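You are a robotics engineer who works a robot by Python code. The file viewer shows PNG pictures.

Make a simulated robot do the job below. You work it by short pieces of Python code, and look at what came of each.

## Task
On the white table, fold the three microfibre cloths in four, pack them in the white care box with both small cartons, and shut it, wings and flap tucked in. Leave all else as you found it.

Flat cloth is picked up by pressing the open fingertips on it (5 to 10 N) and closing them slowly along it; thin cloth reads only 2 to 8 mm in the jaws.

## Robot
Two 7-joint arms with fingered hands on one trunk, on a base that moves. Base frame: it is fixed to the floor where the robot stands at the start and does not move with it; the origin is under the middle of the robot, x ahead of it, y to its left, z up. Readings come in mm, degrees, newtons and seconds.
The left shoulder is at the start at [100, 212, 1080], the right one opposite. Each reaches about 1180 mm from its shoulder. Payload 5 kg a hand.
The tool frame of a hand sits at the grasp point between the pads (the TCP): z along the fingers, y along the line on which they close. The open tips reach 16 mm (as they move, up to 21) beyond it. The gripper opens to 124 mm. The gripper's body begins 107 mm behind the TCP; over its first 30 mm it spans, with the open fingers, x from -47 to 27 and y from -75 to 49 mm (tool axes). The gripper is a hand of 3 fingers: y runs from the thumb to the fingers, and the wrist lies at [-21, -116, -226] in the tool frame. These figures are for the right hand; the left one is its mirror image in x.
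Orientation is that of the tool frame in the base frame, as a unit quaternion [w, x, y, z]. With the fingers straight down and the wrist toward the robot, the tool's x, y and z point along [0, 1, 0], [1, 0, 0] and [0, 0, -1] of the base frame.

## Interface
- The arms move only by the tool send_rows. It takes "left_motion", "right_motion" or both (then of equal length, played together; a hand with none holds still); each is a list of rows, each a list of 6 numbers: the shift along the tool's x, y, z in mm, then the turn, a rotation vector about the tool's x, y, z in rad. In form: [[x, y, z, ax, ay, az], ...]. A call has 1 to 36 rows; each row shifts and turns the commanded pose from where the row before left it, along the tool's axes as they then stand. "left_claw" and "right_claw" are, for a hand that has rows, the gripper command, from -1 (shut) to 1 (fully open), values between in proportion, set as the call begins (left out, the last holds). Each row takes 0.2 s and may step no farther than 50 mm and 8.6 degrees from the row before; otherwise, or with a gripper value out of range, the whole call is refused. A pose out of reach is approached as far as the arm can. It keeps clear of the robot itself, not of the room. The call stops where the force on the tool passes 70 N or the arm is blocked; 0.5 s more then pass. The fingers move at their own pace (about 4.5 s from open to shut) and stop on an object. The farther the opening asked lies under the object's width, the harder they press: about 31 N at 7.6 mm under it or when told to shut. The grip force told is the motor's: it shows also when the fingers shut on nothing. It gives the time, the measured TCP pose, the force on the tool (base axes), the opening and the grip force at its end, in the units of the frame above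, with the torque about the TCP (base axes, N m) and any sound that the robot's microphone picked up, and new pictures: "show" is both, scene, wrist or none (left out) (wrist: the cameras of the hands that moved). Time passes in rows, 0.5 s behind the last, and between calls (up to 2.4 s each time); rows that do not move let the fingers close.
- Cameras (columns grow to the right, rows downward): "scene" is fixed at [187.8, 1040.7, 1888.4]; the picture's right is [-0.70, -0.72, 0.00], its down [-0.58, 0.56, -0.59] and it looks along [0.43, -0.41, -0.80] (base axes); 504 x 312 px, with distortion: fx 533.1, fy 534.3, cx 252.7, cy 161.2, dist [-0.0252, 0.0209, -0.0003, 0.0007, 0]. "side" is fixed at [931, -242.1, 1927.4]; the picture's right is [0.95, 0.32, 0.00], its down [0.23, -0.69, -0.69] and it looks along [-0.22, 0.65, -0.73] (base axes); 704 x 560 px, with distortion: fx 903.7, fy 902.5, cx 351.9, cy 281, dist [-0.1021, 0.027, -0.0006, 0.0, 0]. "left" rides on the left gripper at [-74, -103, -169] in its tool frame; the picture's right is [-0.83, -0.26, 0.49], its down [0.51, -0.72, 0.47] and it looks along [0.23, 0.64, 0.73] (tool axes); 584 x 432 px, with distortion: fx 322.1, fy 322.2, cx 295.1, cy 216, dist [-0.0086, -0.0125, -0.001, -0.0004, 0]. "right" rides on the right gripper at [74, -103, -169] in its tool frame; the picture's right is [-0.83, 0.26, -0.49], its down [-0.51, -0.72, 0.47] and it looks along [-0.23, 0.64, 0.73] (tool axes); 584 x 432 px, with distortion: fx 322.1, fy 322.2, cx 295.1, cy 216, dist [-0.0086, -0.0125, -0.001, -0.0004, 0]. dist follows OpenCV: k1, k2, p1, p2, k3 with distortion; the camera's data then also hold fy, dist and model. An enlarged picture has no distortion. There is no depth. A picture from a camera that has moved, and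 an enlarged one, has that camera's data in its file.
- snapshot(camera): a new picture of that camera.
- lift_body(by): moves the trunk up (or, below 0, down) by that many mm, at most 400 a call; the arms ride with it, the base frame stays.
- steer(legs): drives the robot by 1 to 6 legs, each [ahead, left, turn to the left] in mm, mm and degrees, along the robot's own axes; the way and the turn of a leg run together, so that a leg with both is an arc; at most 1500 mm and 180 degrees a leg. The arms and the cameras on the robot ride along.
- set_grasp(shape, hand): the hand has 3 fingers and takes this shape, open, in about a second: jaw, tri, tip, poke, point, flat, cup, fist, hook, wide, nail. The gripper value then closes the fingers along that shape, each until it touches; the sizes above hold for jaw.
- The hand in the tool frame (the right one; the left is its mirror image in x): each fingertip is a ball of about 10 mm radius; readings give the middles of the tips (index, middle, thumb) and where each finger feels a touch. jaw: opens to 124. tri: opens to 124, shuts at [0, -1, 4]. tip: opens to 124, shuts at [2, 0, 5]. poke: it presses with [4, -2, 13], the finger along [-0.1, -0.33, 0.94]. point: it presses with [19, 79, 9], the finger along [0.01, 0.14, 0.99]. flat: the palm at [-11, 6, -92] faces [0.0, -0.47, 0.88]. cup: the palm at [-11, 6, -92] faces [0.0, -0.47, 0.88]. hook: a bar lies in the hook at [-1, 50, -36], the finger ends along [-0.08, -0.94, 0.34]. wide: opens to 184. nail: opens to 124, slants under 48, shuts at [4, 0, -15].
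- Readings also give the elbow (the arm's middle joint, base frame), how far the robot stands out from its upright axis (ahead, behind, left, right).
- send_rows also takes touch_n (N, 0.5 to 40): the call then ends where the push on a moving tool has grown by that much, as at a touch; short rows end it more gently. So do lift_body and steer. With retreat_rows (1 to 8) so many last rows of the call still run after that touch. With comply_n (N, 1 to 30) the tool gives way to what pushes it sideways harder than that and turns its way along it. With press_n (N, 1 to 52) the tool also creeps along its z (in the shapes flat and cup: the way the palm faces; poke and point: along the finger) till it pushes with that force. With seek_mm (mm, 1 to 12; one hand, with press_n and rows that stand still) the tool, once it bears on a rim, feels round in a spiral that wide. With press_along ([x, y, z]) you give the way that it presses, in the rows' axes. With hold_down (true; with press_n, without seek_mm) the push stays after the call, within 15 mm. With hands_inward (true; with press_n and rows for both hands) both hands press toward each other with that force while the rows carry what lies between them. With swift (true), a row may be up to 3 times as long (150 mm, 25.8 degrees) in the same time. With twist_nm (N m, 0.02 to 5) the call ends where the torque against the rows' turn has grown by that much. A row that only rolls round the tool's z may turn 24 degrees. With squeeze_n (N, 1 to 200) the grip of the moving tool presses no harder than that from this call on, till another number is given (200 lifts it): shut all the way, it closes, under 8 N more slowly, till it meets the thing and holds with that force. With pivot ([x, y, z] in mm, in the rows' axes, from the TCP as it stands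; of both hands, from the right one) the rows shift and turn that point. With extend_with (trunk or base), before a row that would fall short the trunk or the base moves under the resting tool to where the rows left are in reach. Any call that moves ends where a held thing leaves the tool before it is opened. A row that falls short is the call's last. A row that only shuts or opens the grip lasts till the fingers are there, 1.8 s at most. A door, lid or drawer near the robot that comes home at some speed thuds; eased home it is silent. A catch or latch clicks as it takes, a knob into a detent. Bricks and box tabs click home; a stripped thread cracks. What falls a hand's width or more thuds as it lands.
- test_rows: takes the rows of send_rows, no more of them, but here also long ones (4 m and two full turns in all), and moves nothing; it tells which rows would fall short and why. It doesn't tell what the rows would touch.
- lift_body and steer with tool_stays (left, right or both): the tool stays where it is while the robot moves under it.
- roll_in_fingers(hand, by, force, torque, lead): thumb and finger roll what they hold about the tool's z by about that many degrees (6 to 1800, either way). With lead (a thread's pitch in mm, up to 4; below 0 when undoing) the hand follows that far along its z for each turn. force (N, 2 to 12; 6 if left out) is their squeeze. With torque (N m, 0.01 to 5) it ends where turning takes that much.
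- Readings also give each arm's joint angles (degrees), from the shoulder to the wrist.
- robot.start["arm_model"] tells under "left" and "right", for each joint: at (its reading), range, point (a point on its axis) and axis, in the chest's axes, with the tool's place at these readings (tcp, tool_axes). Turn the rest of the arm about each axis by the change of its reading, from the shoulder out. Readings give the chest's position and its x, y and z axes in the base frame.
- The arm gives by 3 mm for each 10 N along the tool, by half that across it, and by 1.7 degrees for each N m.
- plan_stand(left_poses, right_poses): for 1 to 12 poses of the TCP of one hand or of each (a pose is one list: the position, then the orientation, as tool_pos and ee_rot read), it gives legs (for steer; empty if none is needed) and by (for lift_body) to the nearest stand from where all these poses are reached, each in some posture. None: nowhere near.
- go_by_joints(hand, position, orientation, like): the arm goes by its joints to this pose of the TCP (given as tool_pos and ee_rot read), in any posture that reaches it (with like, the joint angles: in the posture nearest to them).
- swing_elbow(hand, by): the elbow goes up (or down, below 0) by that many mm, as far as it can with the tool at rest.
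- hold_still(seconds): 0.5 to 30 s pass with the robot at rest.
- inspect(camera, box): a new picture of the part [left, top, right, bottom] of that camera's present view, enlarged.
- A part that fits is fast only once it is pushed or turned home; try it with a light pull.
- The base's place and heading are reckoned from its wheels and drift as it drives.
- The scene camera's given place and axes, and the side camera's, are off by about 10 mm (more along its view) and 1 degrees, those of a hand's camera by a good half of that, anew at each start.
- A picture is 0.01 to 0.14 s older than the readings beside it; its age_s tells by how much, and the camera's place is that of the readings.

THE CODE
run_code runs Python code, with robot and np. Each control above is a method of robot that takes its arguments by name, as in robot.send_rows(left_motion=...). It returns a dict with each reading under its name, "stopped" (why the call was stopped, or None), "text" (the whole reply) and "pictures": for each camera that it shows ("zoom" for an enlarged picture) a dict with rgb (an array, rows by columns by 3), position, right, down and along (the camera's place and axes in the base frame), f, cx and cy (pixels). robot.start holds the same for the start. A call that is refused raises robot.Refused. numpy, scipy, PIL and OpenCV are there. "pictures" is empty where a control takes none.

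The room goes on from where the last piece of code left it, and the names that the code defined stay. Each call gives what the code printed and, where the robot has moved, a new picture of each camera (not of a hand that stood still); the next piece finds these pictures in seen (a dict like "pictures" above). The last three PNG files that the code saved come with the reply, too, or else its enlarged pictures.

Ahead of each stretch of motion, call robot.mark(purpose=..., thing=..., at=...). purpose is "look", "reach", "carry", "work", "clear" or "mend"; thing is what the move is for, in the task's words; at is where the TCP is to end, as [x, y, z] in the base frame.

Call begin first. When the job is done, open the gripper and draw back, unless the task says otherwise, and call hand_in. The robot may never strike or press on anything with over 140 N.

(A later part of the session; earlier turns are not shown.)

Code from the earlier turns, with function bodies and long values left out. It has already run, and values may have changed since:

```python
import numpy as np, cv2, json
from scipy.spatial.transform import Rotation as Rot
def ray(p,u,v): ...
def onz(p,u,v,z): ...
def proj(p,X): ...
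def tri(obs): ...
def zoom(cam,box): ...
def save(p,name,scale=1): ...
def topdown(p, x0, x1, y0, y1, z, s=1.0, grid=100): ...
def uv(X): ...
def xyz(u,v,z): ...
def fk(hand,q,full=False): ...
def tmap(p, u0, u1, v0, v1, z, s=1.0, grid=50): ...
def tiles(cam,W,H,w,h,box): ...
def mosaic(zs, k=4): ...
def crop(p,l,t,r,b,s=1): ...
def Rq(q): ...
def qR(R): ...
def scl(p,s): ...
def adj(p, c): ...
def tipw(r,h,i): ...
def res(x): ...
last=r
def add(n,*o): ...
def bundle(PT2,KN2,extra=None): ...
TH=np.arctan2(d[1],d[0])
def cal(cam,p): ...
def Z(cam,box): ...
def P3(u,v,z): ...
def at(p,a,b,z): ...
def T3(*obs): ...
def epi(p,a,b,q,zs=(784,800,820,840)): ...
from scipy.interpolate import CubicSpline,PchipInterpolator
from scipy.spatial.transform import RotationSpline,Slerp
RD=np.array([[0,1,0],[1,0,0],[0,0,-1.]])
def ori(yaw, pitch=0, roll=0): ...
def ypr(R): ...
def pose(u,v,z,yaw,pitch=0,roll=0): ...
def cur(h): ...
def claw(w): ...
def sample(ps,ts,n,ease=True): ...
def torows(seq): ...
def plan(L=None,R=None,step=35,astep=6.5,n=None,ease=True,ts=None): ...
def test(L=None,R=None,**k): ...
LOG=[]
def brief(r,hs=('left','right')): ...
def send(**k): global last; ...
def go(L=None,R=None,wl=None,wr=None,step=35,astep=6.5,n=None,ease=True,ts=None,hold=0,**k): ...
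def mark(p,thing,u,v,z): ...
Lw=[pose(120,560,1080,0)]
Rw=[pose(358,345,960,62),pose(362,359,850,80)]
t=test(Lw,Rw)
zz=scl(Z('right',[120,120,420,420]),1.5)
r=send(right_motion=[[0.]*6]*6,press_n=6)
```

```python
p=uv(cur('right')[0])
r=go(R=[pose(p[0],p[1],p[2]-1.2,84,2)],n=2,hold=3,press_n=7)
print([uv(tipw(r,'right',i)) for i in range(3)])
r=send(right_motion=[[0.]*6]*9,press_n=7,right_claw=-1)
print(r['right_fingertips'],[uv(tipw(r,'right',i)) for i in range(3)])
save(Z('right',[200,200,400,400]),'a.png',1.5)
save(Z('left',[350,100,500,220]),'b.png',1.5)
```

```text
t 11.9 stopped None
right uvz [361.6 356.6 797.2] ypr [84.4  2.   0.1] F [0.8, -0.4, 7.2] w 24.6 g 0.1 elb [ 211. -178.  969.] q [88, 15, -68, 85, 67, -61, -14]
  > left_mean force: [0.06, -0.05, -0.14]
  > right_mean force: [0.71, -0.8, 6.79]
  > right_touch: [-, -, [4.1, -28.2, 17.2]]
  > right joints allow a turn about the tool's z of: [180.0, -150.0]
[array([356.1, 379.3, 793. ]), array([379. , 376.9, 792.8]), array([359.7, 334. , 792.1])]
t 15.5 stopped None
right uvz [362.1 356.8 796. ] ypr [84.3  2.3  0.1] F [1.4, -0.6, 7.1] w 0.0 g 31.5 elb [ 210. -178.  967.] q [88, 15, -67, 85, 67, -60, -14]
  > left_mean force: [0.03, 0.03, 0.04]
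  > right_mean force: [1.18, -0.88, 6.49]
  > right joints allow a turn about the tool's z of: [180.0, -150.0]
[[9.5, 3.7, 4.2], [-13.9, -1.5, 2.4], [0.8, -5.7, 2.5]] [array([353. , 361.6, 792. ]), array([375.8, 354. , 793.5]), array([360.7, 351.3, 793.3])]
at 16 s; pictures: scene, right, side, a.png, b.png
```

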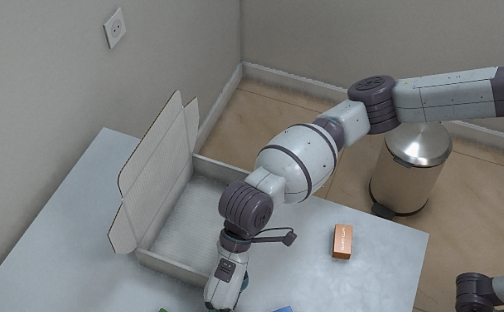

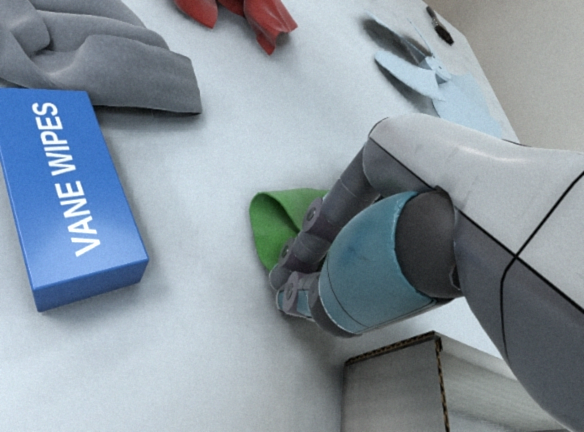

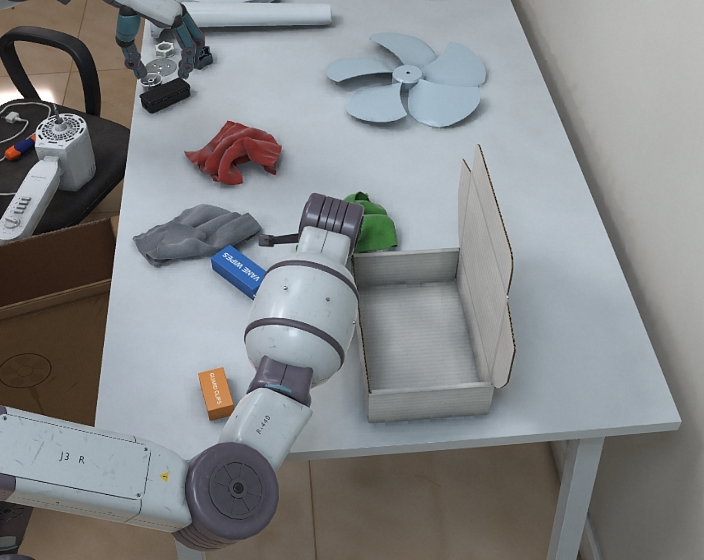

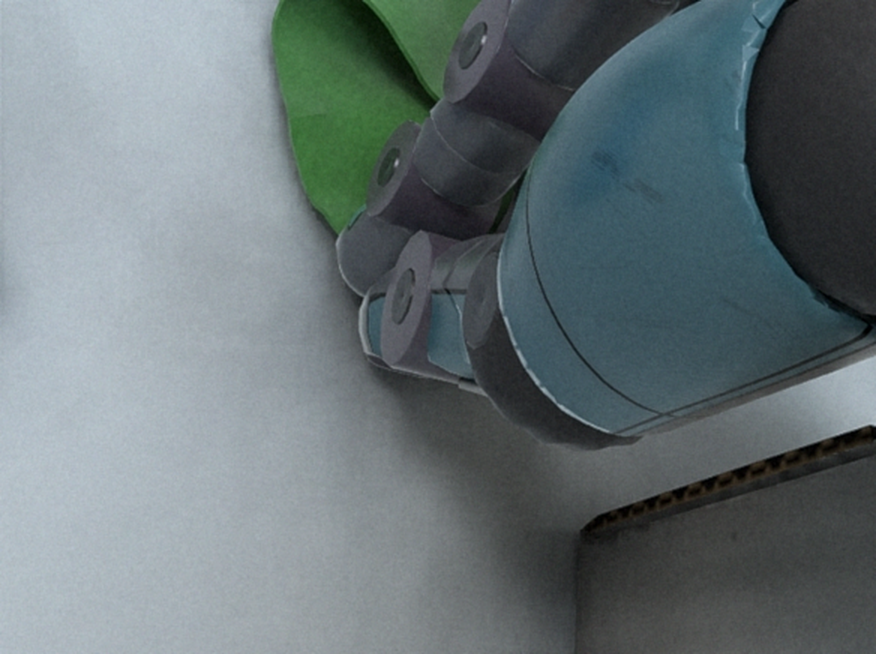

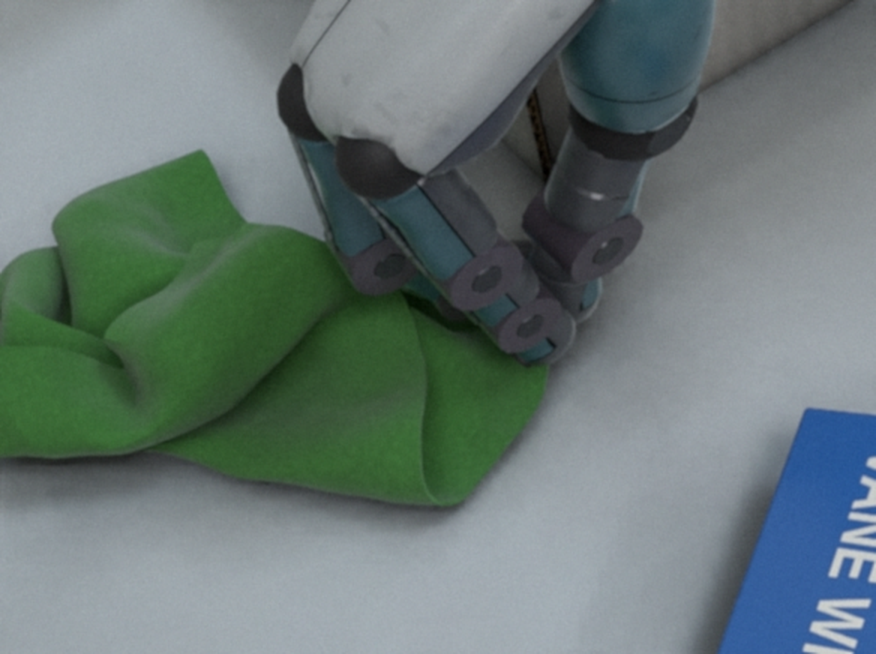

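```python
mark('work','green microfibre cloth',362,380,850)
r=go(R=[pose(362,365,835,84,2)],step=12)
print(r['right_fingertips'])
save(Z('right',[200,200,400,400]),'a.png',1.5)
save(Z('left',[350,80,500,200]),'b.png',1.5)
```

```text
t 17.0 stopped None
right uvz [362.6 364.6 831.4] ypr [84.3  1.7 -0.2] F [0.1, -0.1, -0.2] w 0.0 g 10.3 elb [ 218. -169.  983.] q [90, 14, -67, 86, 67, -63, -12]
  > right joints allow a turn about the tool's z of: [110.0, -150.0]
[[8.0, 6.4, 4.8], [-14.7, 5.4, 3.8], [-1.1, -5.8, 3.2]]
at 17 s; pictures: scene, right, side, a.png, b.png
```

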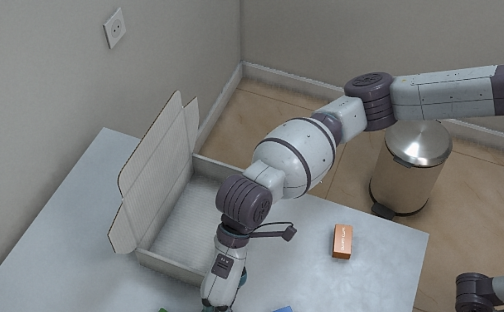

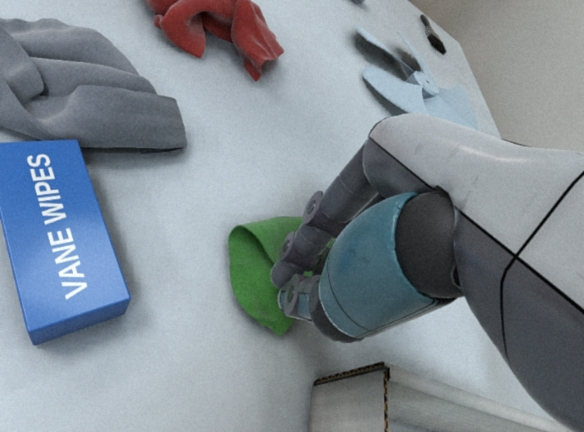

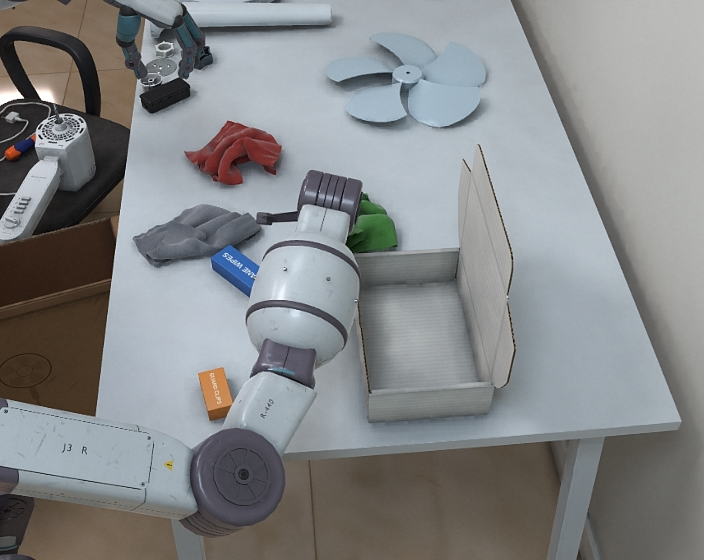

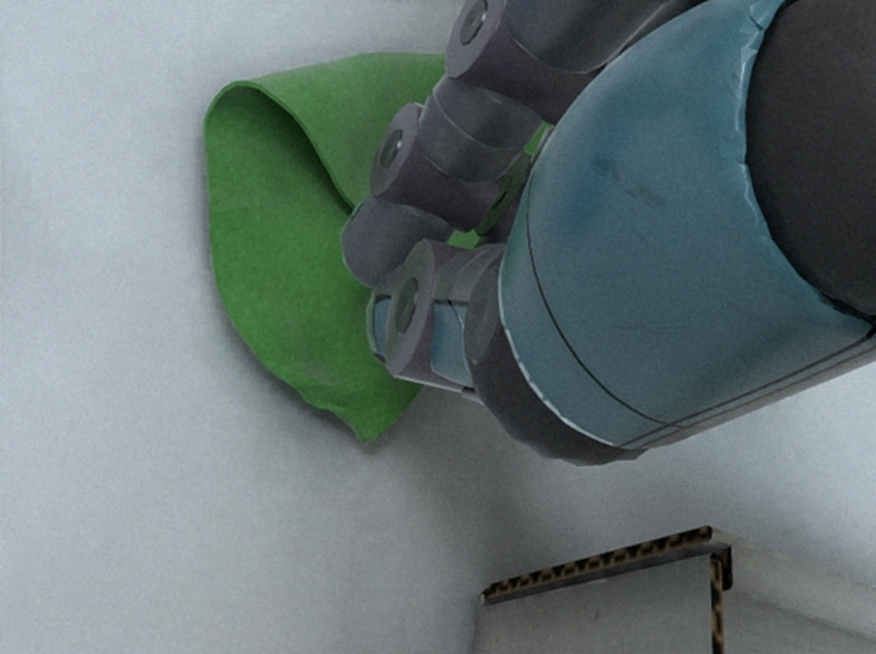

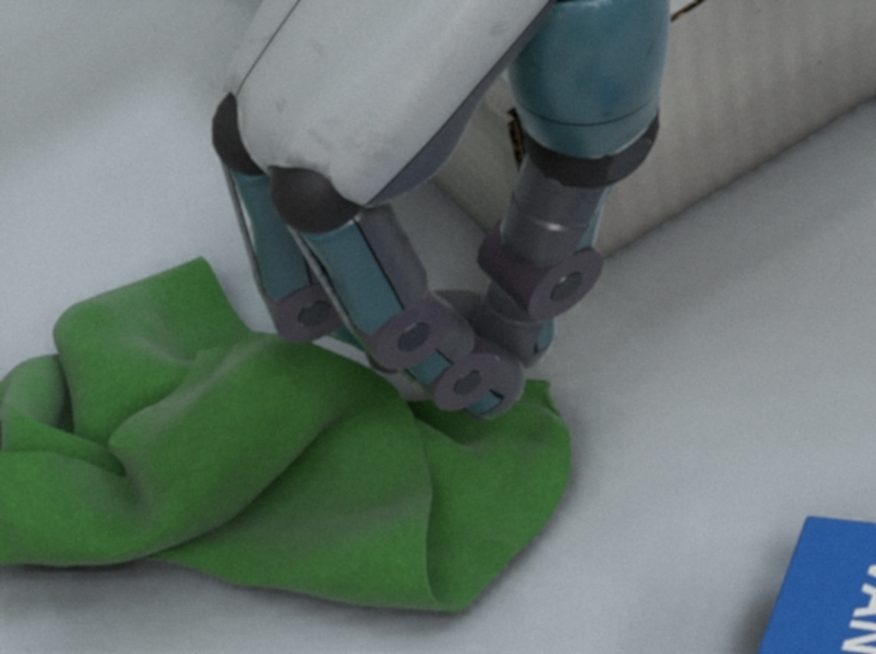

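```python
zz=Z('right',[180,170,400,390])
print(at(scl(Z('right',[200,200,400,400]),1.5),367,443,785))
zl=Z('left',[370,100,490,200])
save(np.hstack([tmap(zz,300,420,310,440,784,6,10),tmap(zl,300,420,310,440,784,6,10)]),'a.png')
save(Z('scene',[150,240,300,312]),'b.png',2)
print(last['right_ft_torque'],[ (x['right_ft_torque'],x['right_wrist_force']) for x in LOG[-5:]])
```

```text
[374.1 348.6 785. ]
[0.04, 0.03, 0.01] [([0.02, 0.02, 0.01], [0.1, -0.2, 0.1]), ([-0.17, 0.02, 0.04], [0.9, -1.3, 7.1]), ([-0.15, -0.01, 0.02], [0.8, -0.4, 7.2]), ([-0.05, 0.04, 0.04], [1.4, -0.6, 7.1]), ([0.04, 0.03, 0.01], [0.1, -0.1, -0.2])]
at 17 s; pictures: a.png, b.png
```

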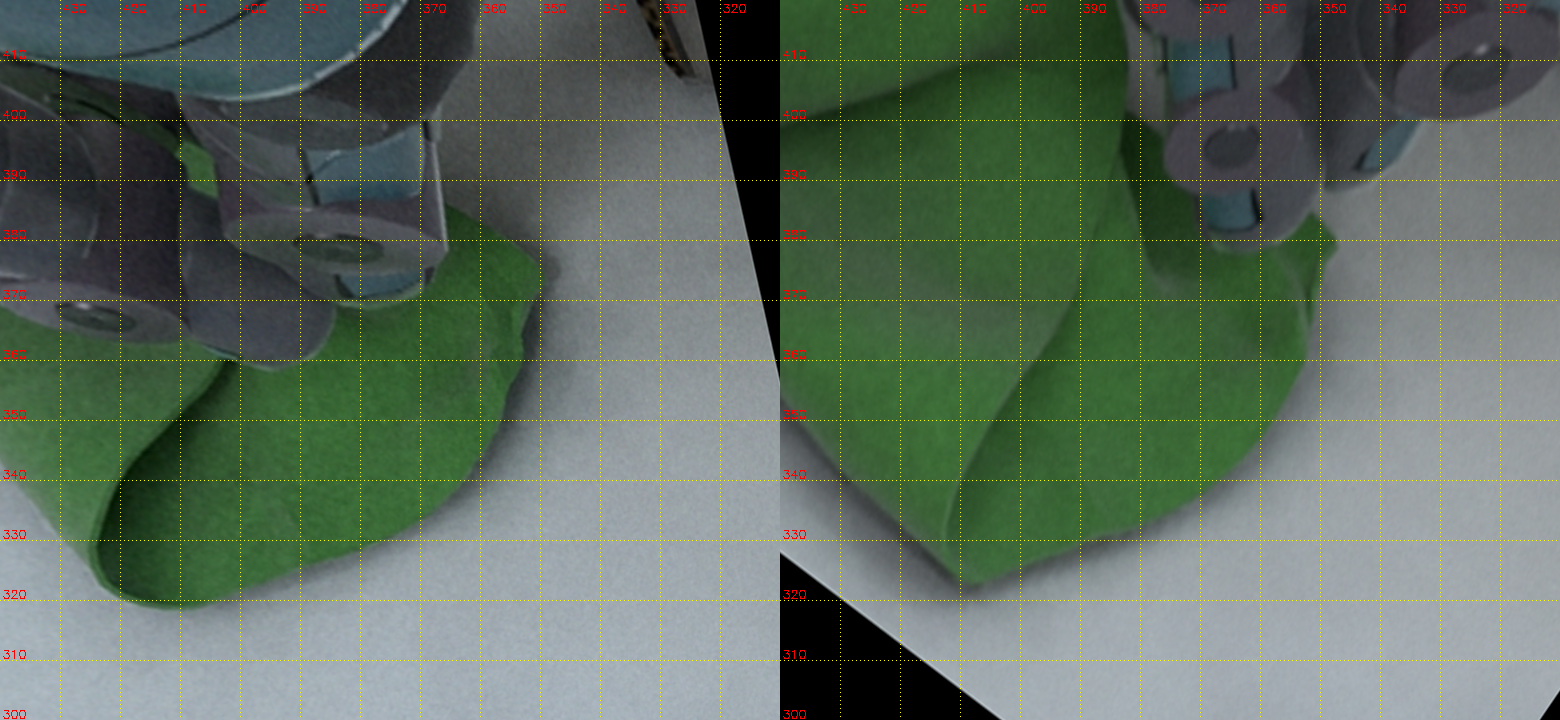

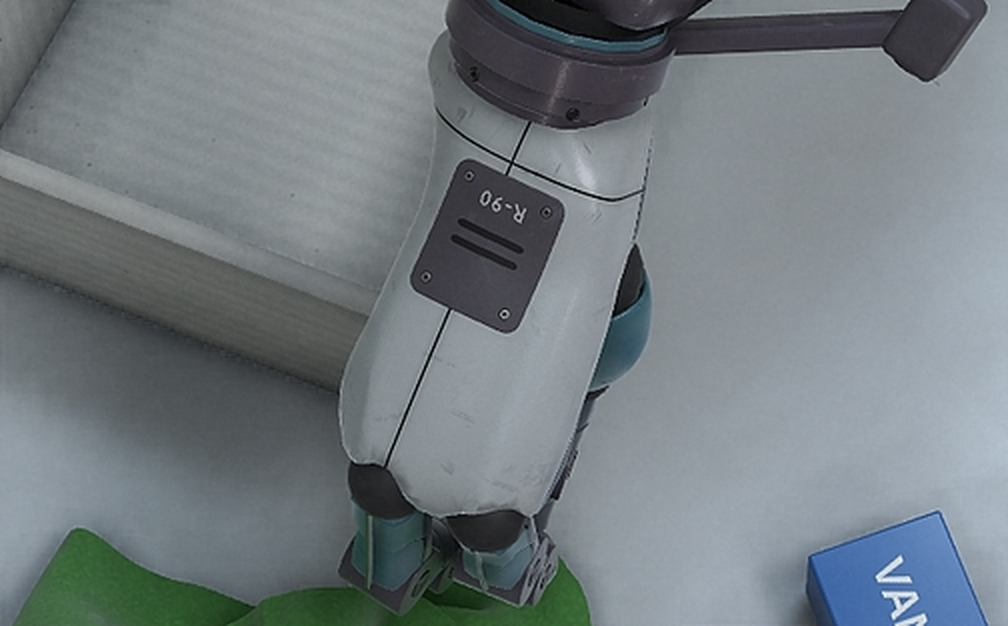

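```python
def load(r,h,bias=(0,0,0)):
    T=np.array(r[h+'_ft_torque'])-bias;F=np.array(r[h+'_wrist_force']);R=Rq(r[h+'_ee_rot'])
    # where the upward push acts, in tool x,y (contact 15 mm under the TCP)
    rx=(-T[1]*1000-15*F[0])/F[2];ry=(T[0]*1000-15*F[1])/F[2]
    return (R.T@np.array([rx,ry,0]))[:2]
mark('mend','green microfibre cloth',345,325,797)
bR=np.array(last['right_ft_torque'])
r=go(R=[pose(360,371,802,88,-1)],step=15)
r=send(right_motion=[[0.]*6]*4,press_n=5)
print(load(r,'right',bR))
p=uv(cur('right')[0])
r=go(R=[pose(346,326,p[2],88,-1)],step=8,press_n=5)
print(load(r,'right',bR))
save(Z('right',[180,150,400,400]),'a.png',1.5)
save(Z('left',[350,100,500,220]),'b.png',1.5)
```

```text
t 18.4 stopped None
right uvz [359.3 371.3 801.9] ypr [87.8 -1.   0.1] F [-0.1, 0.0, 0.1] w 0.0 g 31.0 elb [ 216. -151.  979.] q [90, 12, -68, 82, 68, -64, -17]
  > right joints allow a turn about the tool's z of: [190.0, -140.0]
t 19.9 stopped None
right uvz [359.4 371.2 795.7] ypr [87.6 -0.9  0.2] F [0.7, 0.4, 3.8] w 0.0 g 30.7 elb [ 214. -151.  976.] q [89, 12, -68, 81, 68, -64, -17]
  > left_mean force: [-0.02, -0.21, 0.23]
  > right_mean force: [0.3, -0.02, 1.23]
  > right joints allow a turn about the tool's z of: [120.0, -140.0]
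[10.  -3.4]
t 22.2 stopped None
right uvz [347.  326.8 795.5] ypr [88.2 -0.8 -0.3] F [-0.4, 0.5, 4.6] w 0.0 g 30.9 elb [ 208. -198.  968.] q [88, 17, -67, 88, 68, -64, -16]
  > right joints allow a turn about the tool's z of: [110.0, -150.0]
[11.   9.8]
at 24 s; pictures: scene, right, side, a.png, b.png
```

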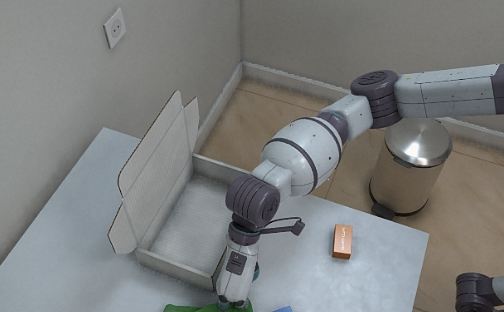

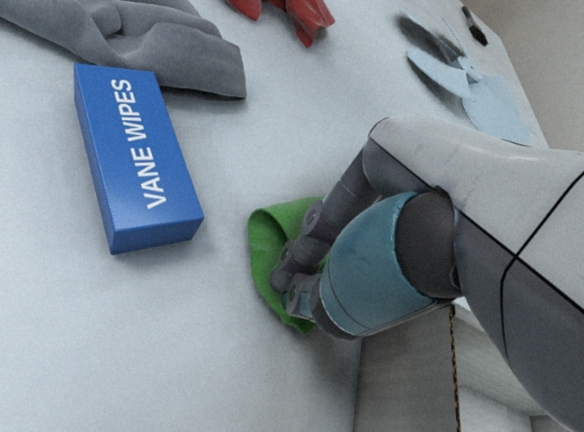

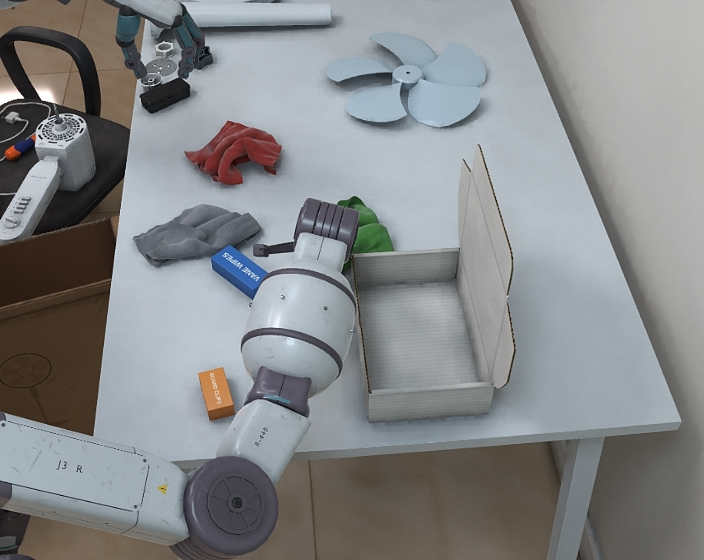

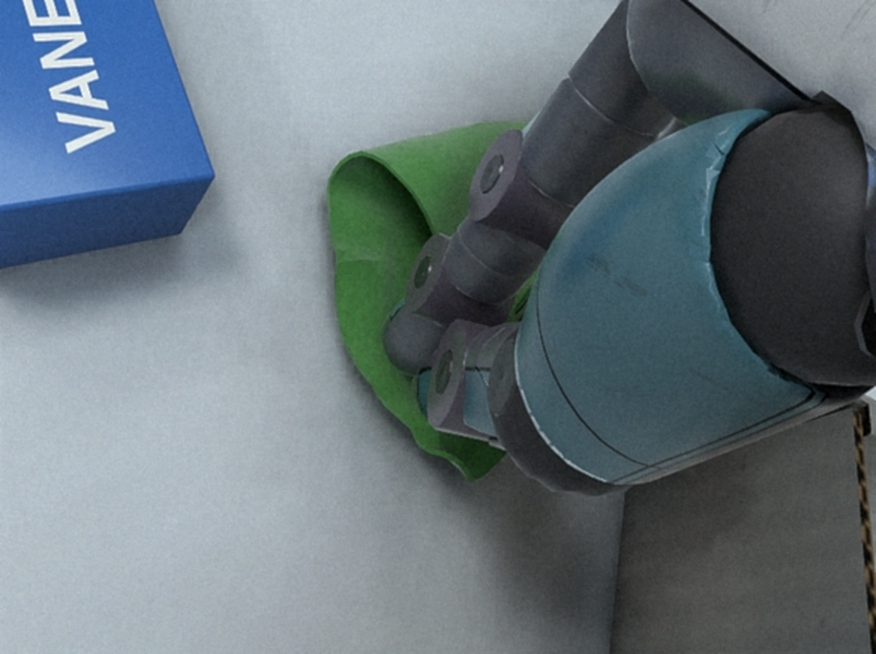

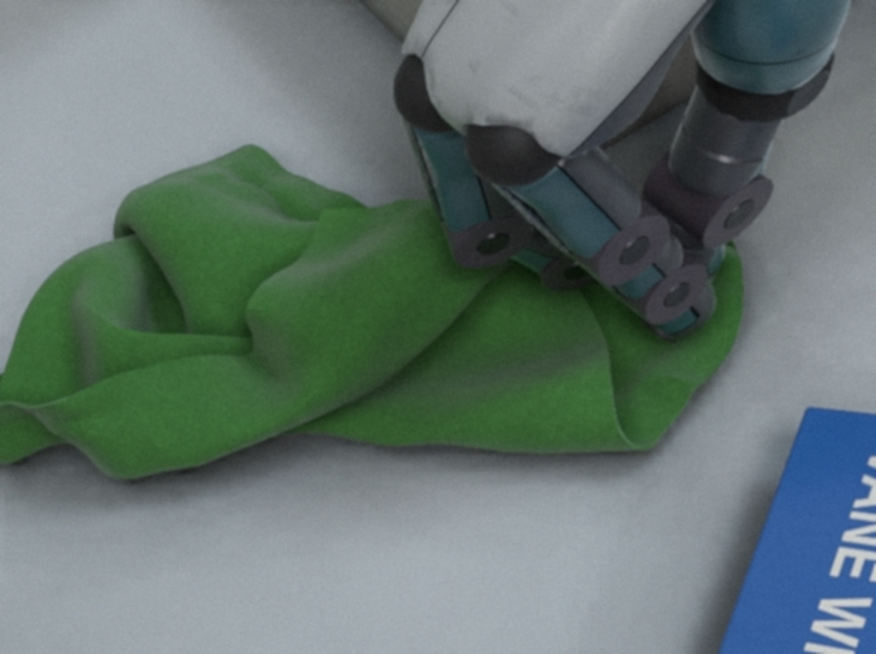

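```python
zz=scl(Z('right',[180,150,400,400]),1.5)
print('tip',at(zz,472,480,785),last['right_fingertips'],[uv(tipw(last,'right',i)) for i in range(3)])
zl=scl(Z('left',[350,100,500,220]),1.5)
print('loop',T3((zz,345,160),(zl,630,445)))
for a,b in [(400,185),(430,230)]:
    print(epi(zz,a,b,zl,(795,800,805,810,815)),at(zz,a,b,805))
zs=Z('side',[320,170,430,270]);save(zs,'b.png',1.4)
zc=Z('scene',[150,260,270,312]);save(zc,'c.png',2)
save(np.hstack([tmap(zz,290,410,280,410,784,6,10),tmap(zl,290,410,280,410,805,6,10)]),'a.png')
```

```text
tip [360.8 304.3 785. ] [[8.6, 2.5, 5.3], [-18.0, 0.0, 3.2], [-3.9, -5.0, 3.1]] [array([338.5, 329.5, 790.1]), array([365. , 326.2, 792.4]), array([350.7, 321.6, 792.5])]
loop (array([304.1, 365.3, 792.8]), [1.3, 1.3])
[(795, [608.0, 409.0]), (800, [622.0, 394.0]), (805, [636.0, 379.0]), (810, [651.0, 364.0]), (815, [666.0, 349.0])] [315.4 356.2 805. ]
[(795, [612.0, 368.0]), (800, [626.0, 354.0]), (805, [640.0, 340.0]), (810, [654.0, 326.0]), (815, [669.0, 312.0])] [326.  348.5 805. ]
at 28 s; pictures: b.png, c.png, a.png
```

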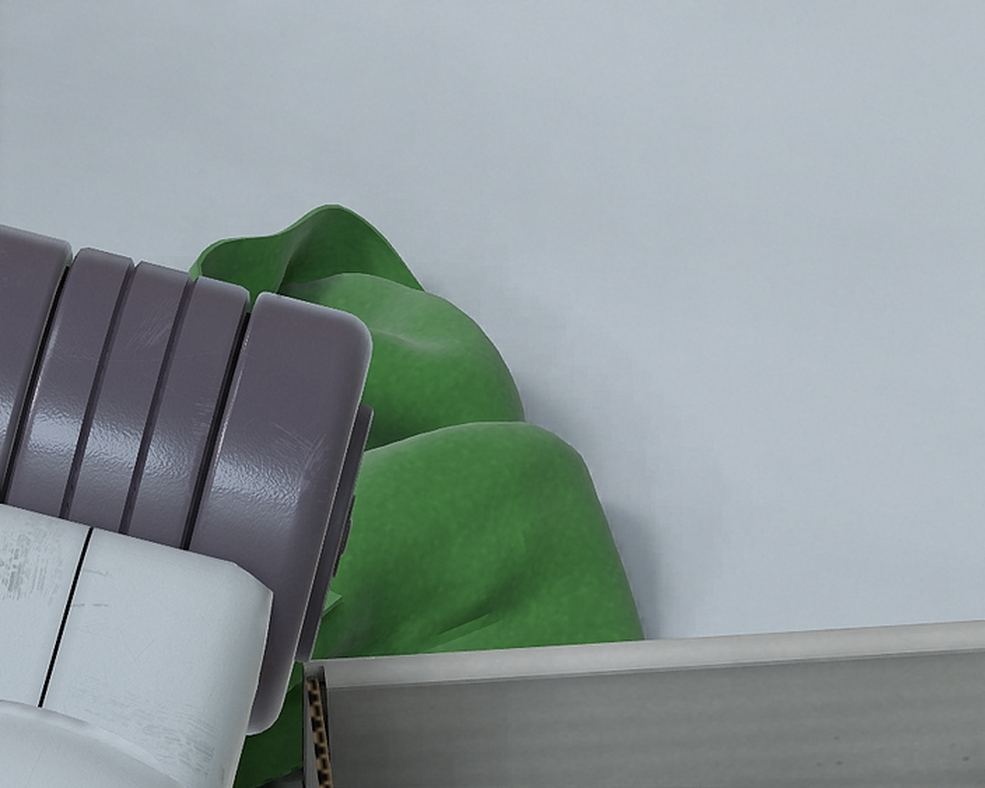

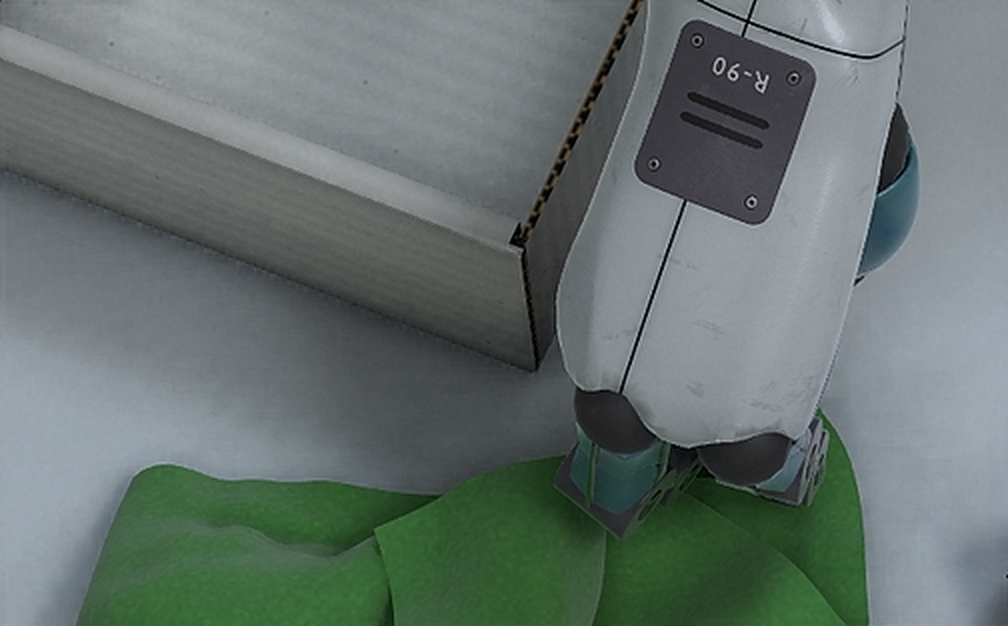

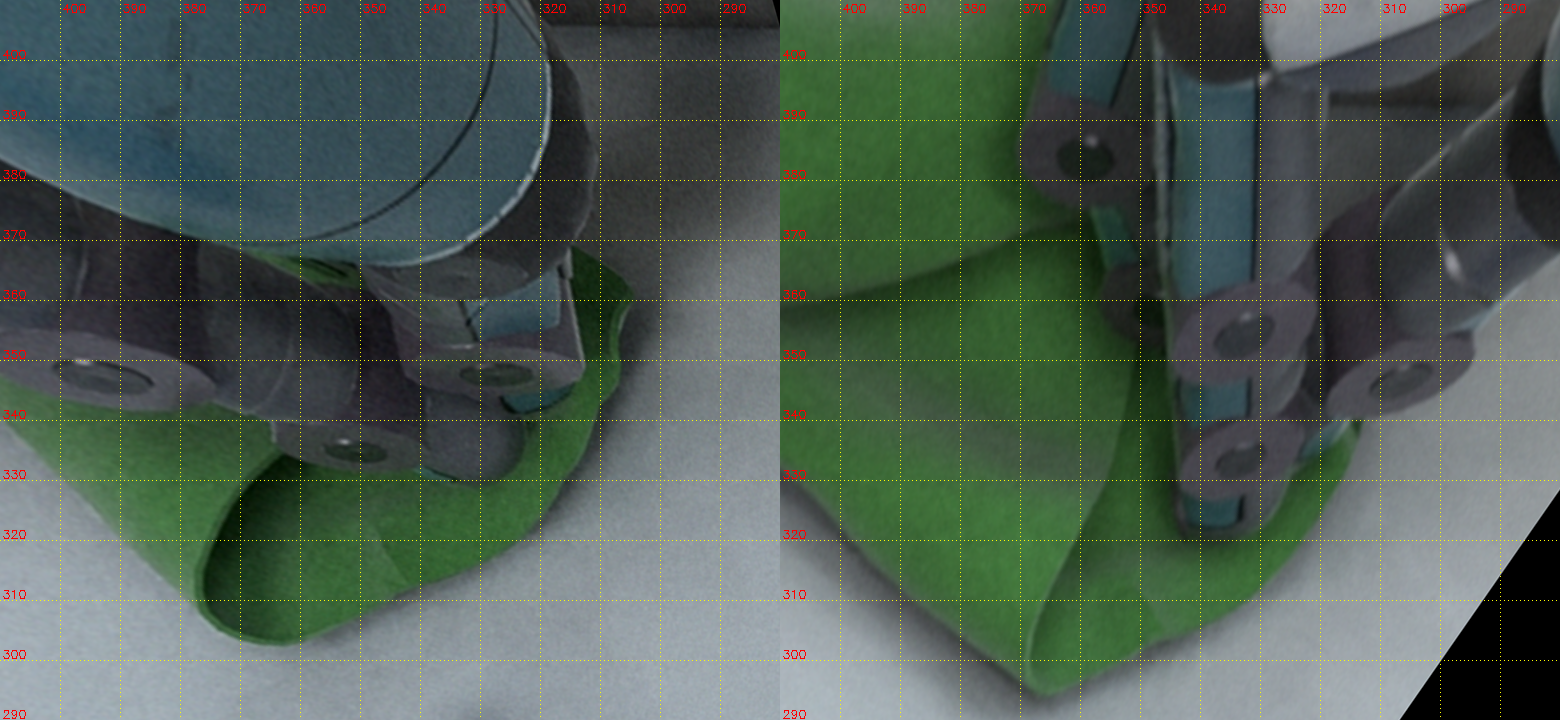

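```python
mark('mend','green microfibre cloth',349,322,795)
p=uv(cur('right')[0])
r=go(R=[pose(p[0],p[1],812,92,-1.5)],step=12)
r=go(R=[pose(349,321,812,102,-1.5,1)],wr=29,step=12,n=3,hold=3)
bR=np.array(last['right_ft_torque'])
r=go(R=[pose(349,321,799,102,-1.5,1)],step=10)
r=send(right_motion=[[0.]*6]*6,press_n=8)
print(load(r,'right',bR),r['right_fingertips'],[uv(tipw(last,'right',i)) for i in range(3)])
save(Z('right',[200,200,400,400]),'a.png',1.5)
save(Z('left',[390,110,510,200]),'b.png',1.5)
```

```text
t 28.9 stopped None
right uvz [346.6 326.4 808.9] ypr [92.  -1.6  0.1] F [0.0, -0.4, 0.1] w 0.0 g 19.7 elb [ 214. -192.  977.] q [89, 17, -67, 88, 72, -67, -20]
  > right joints allow a turn about the tool's z of: [110.0, -150.0]
t 30.6 stopped None
right uvz [349.4 320.6 812. ] ypr [102.   -1.3   0.9] F [0.1, -0.5, 0.4] w 27.0 g 0.0 elb [ 217. -183.  982.] q [90, 16, -66, 84, 79, -70, -34]
  > left_mean force: [0.02, -0.22, 0.11]
  > right_mean force: [0.13, -0.32, 0.23]
  > right joints allow a turn about the tool's z of: [120.0, -140.0]
t 31.5 stopped None
right uvz [348.4 320.6 799.5] ypr [102.   -1.9   1.2] F [0.2, -0.4, 0.7] w 27.0 g 0.1 elb [ 215. -181.  978.] q [89, 16, -66, 83, 79, -70, -34]
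  > right joints allow a turn about the tool's z of: [190.0, -140.0]
t 32.9 stopped None
right uvz [348.4 321.2 796.4] ypr [101.9  -1.5   1.1] F [0.9, 0.9, 7.4] w 28.1 g 0.0 elb [ 213. -182.  975.] q [89, 16, -66, 83, 79, -69, -34]
  > left_mean force: [-0.1, -0.06, 0.1]
  > right_mean force: [-0.03, 0.44, 5.83]
  > right joints allow a turn about the tool's z of: [190.0, -140.0]
[1.9 7.4] [[9.7, 23.0, 4.4], [-15.4, 23.9, 3.6], [0.5, -25.8, 4.2]] [array([334.2, 341.6, 791.6]), array([358.6, 347.6, 791.9]), array([353.2, 295.7, 792.9])]
at 33 s; pictures: scene, right, side, a.png, b.png
```

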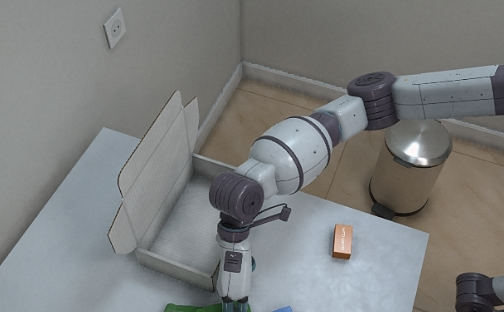

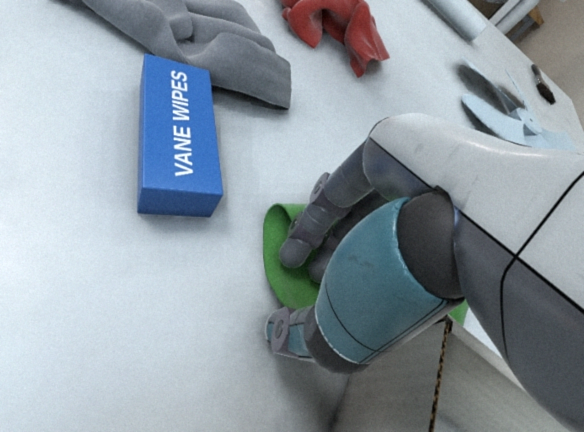

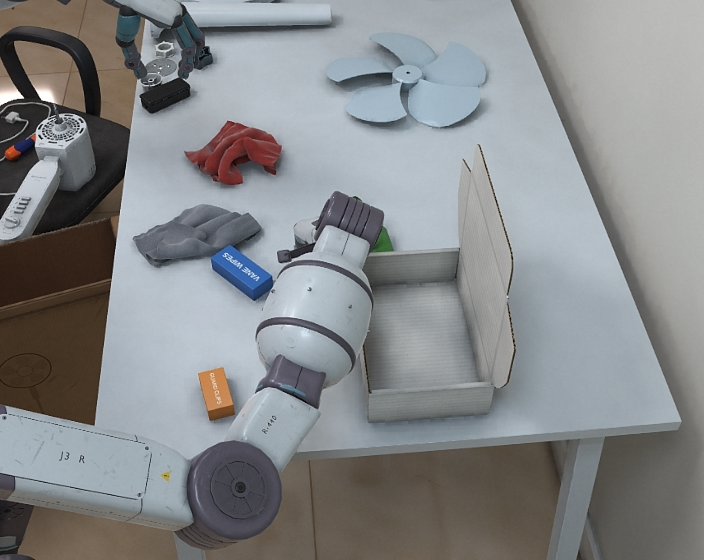

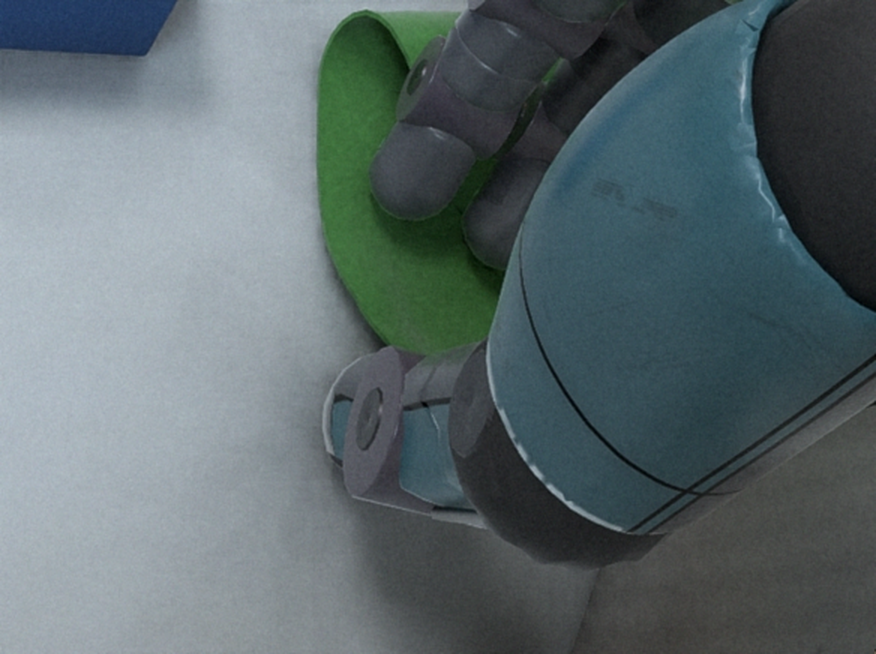

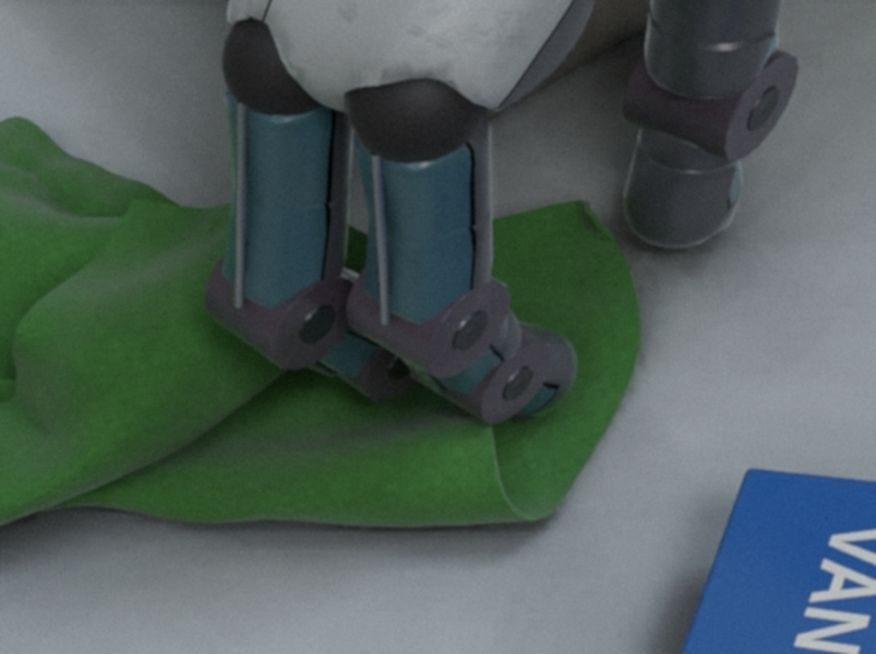

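```python
r=send(right_motion=[[0.]*6]*7,press_n=8,right_claw=-1)
print(load(r,'right',bR),r['right_fingertips'],[uv(tipw(last,'right',i)) for i in range(3)])
save(Z('right',[200,200,400,400]),'a.png',1.5)
save(Z('left',[390,110,510,200]),'b.png',1.5)
save(Z('scene',[170,260,270,312]),'c.png',2)
```

```text
t 36.3 stopped None
right uvz [348.  321.4 795.7] ypr [102.   -1.7   1.1] F [-0.9, 0.3, 9.3] w 0.0 g 31.4 elb [ 214. -181.  975.] q [89, 15, -66, 82, 79, -70, -34]
  > left_mean force: [-0.06, -0.11, 0.12]
  > right_mean force: [-0.3, 0.4, 7.66]
  > right joints allow a turn about the tool's z of: [190.0, -140.0]
[11.6 -0.2] [[9.6, 3.3, 5.1], [-13.8, 3.4, 2.4], [-2.1, -5.5, 3.4]] [array([337.8, 322.5, 790.7]), array([360.8, 327.5, 792.9]), array([351.1, 316.3, 792.4])]
at 36 s; pictures: scene, right, side, a.png, b.png, c.png
```

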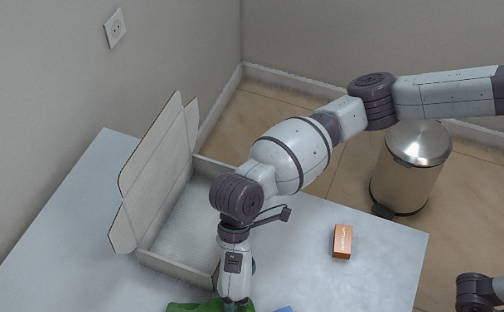

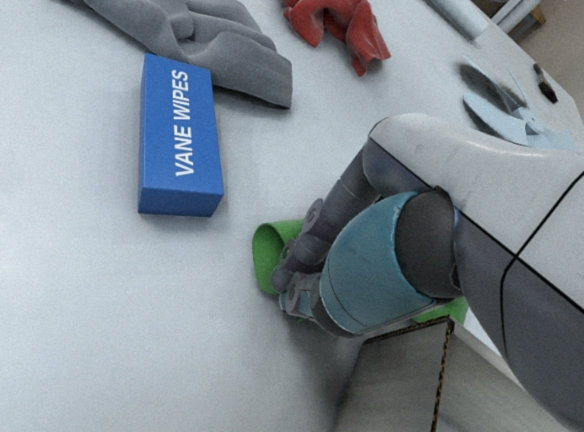

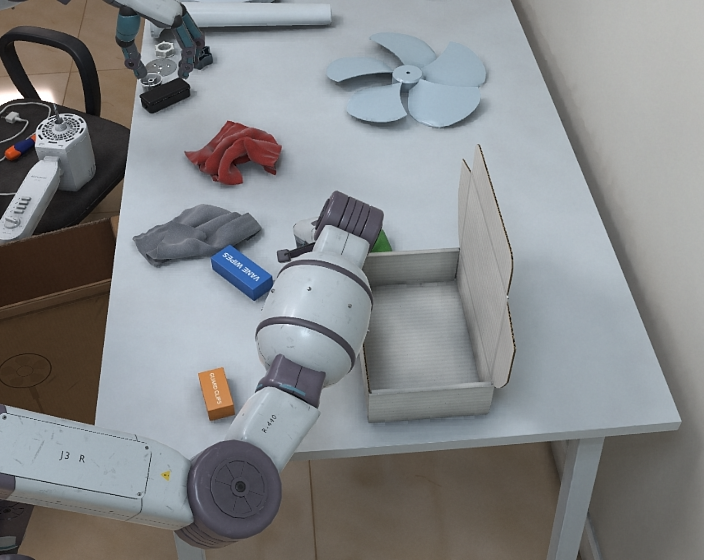

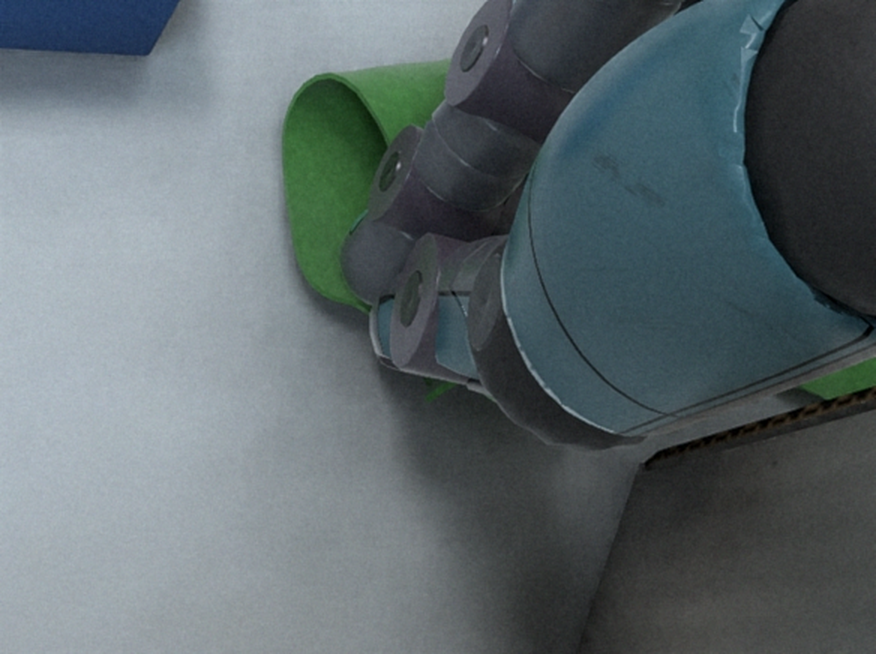

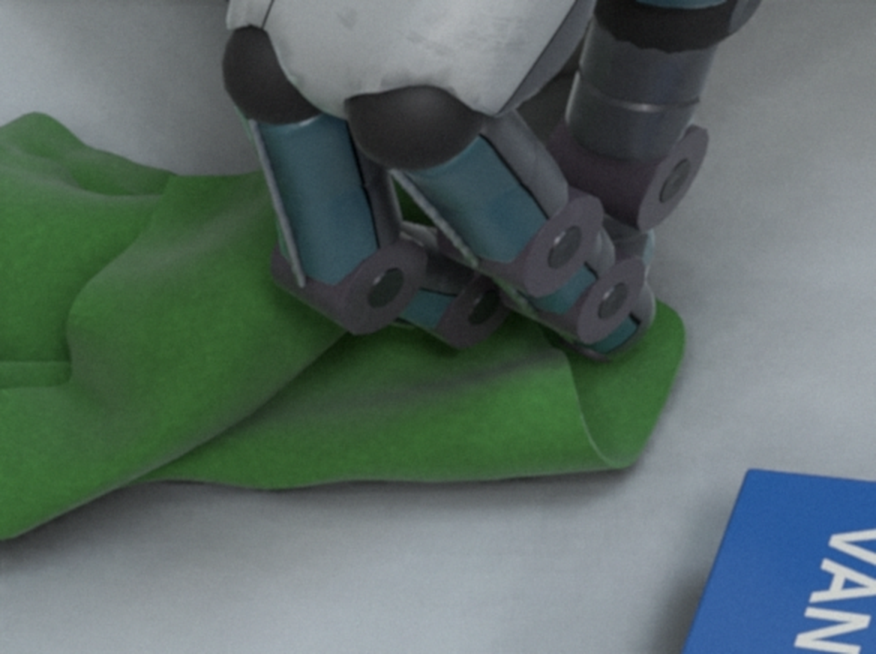

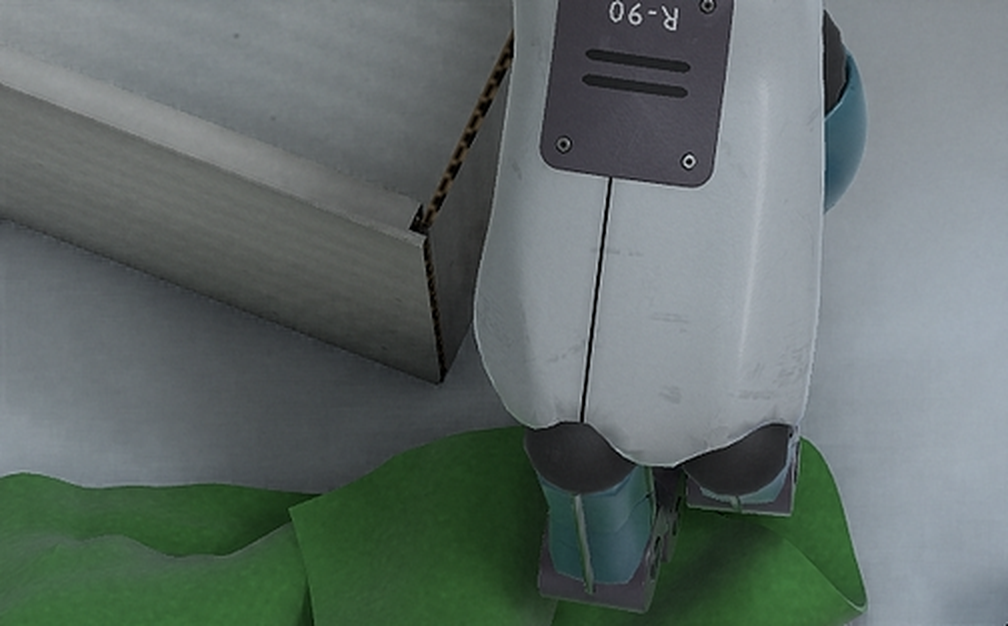

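```python
r=go(R=[pose(348,328,832,100,-1.5,1)],step=12)
print(r['right_fingertips'])
save(Z('right',[200,200,400,400]),'a.png',1.5)
save(Z('left',[390,100,510,190]),'b.png',1.5)
save(Z('scene',[170,260,270,312]),'c.png',2)
```

```text
t 37.6 stopped None
right uvz [348.  327.3 827.9] ypr [100.1  -1.8   0.8] F [0.0, -0.1, 0.2] w 0.0 g 19.5 elb [ 221. -178.  987.] q [90, 15, -66, 84, 78, -71, -30]
  > right joints allow a turn about the tool's z of: [120.0, -140.0]
[[8.4, 5.8, 5.5], [-15.5, 5.6, 3.7], [-1.8, -6.8, 3.6]]
at 38 s; pictures: scene, right, side, a.png, b.png, c.png
```

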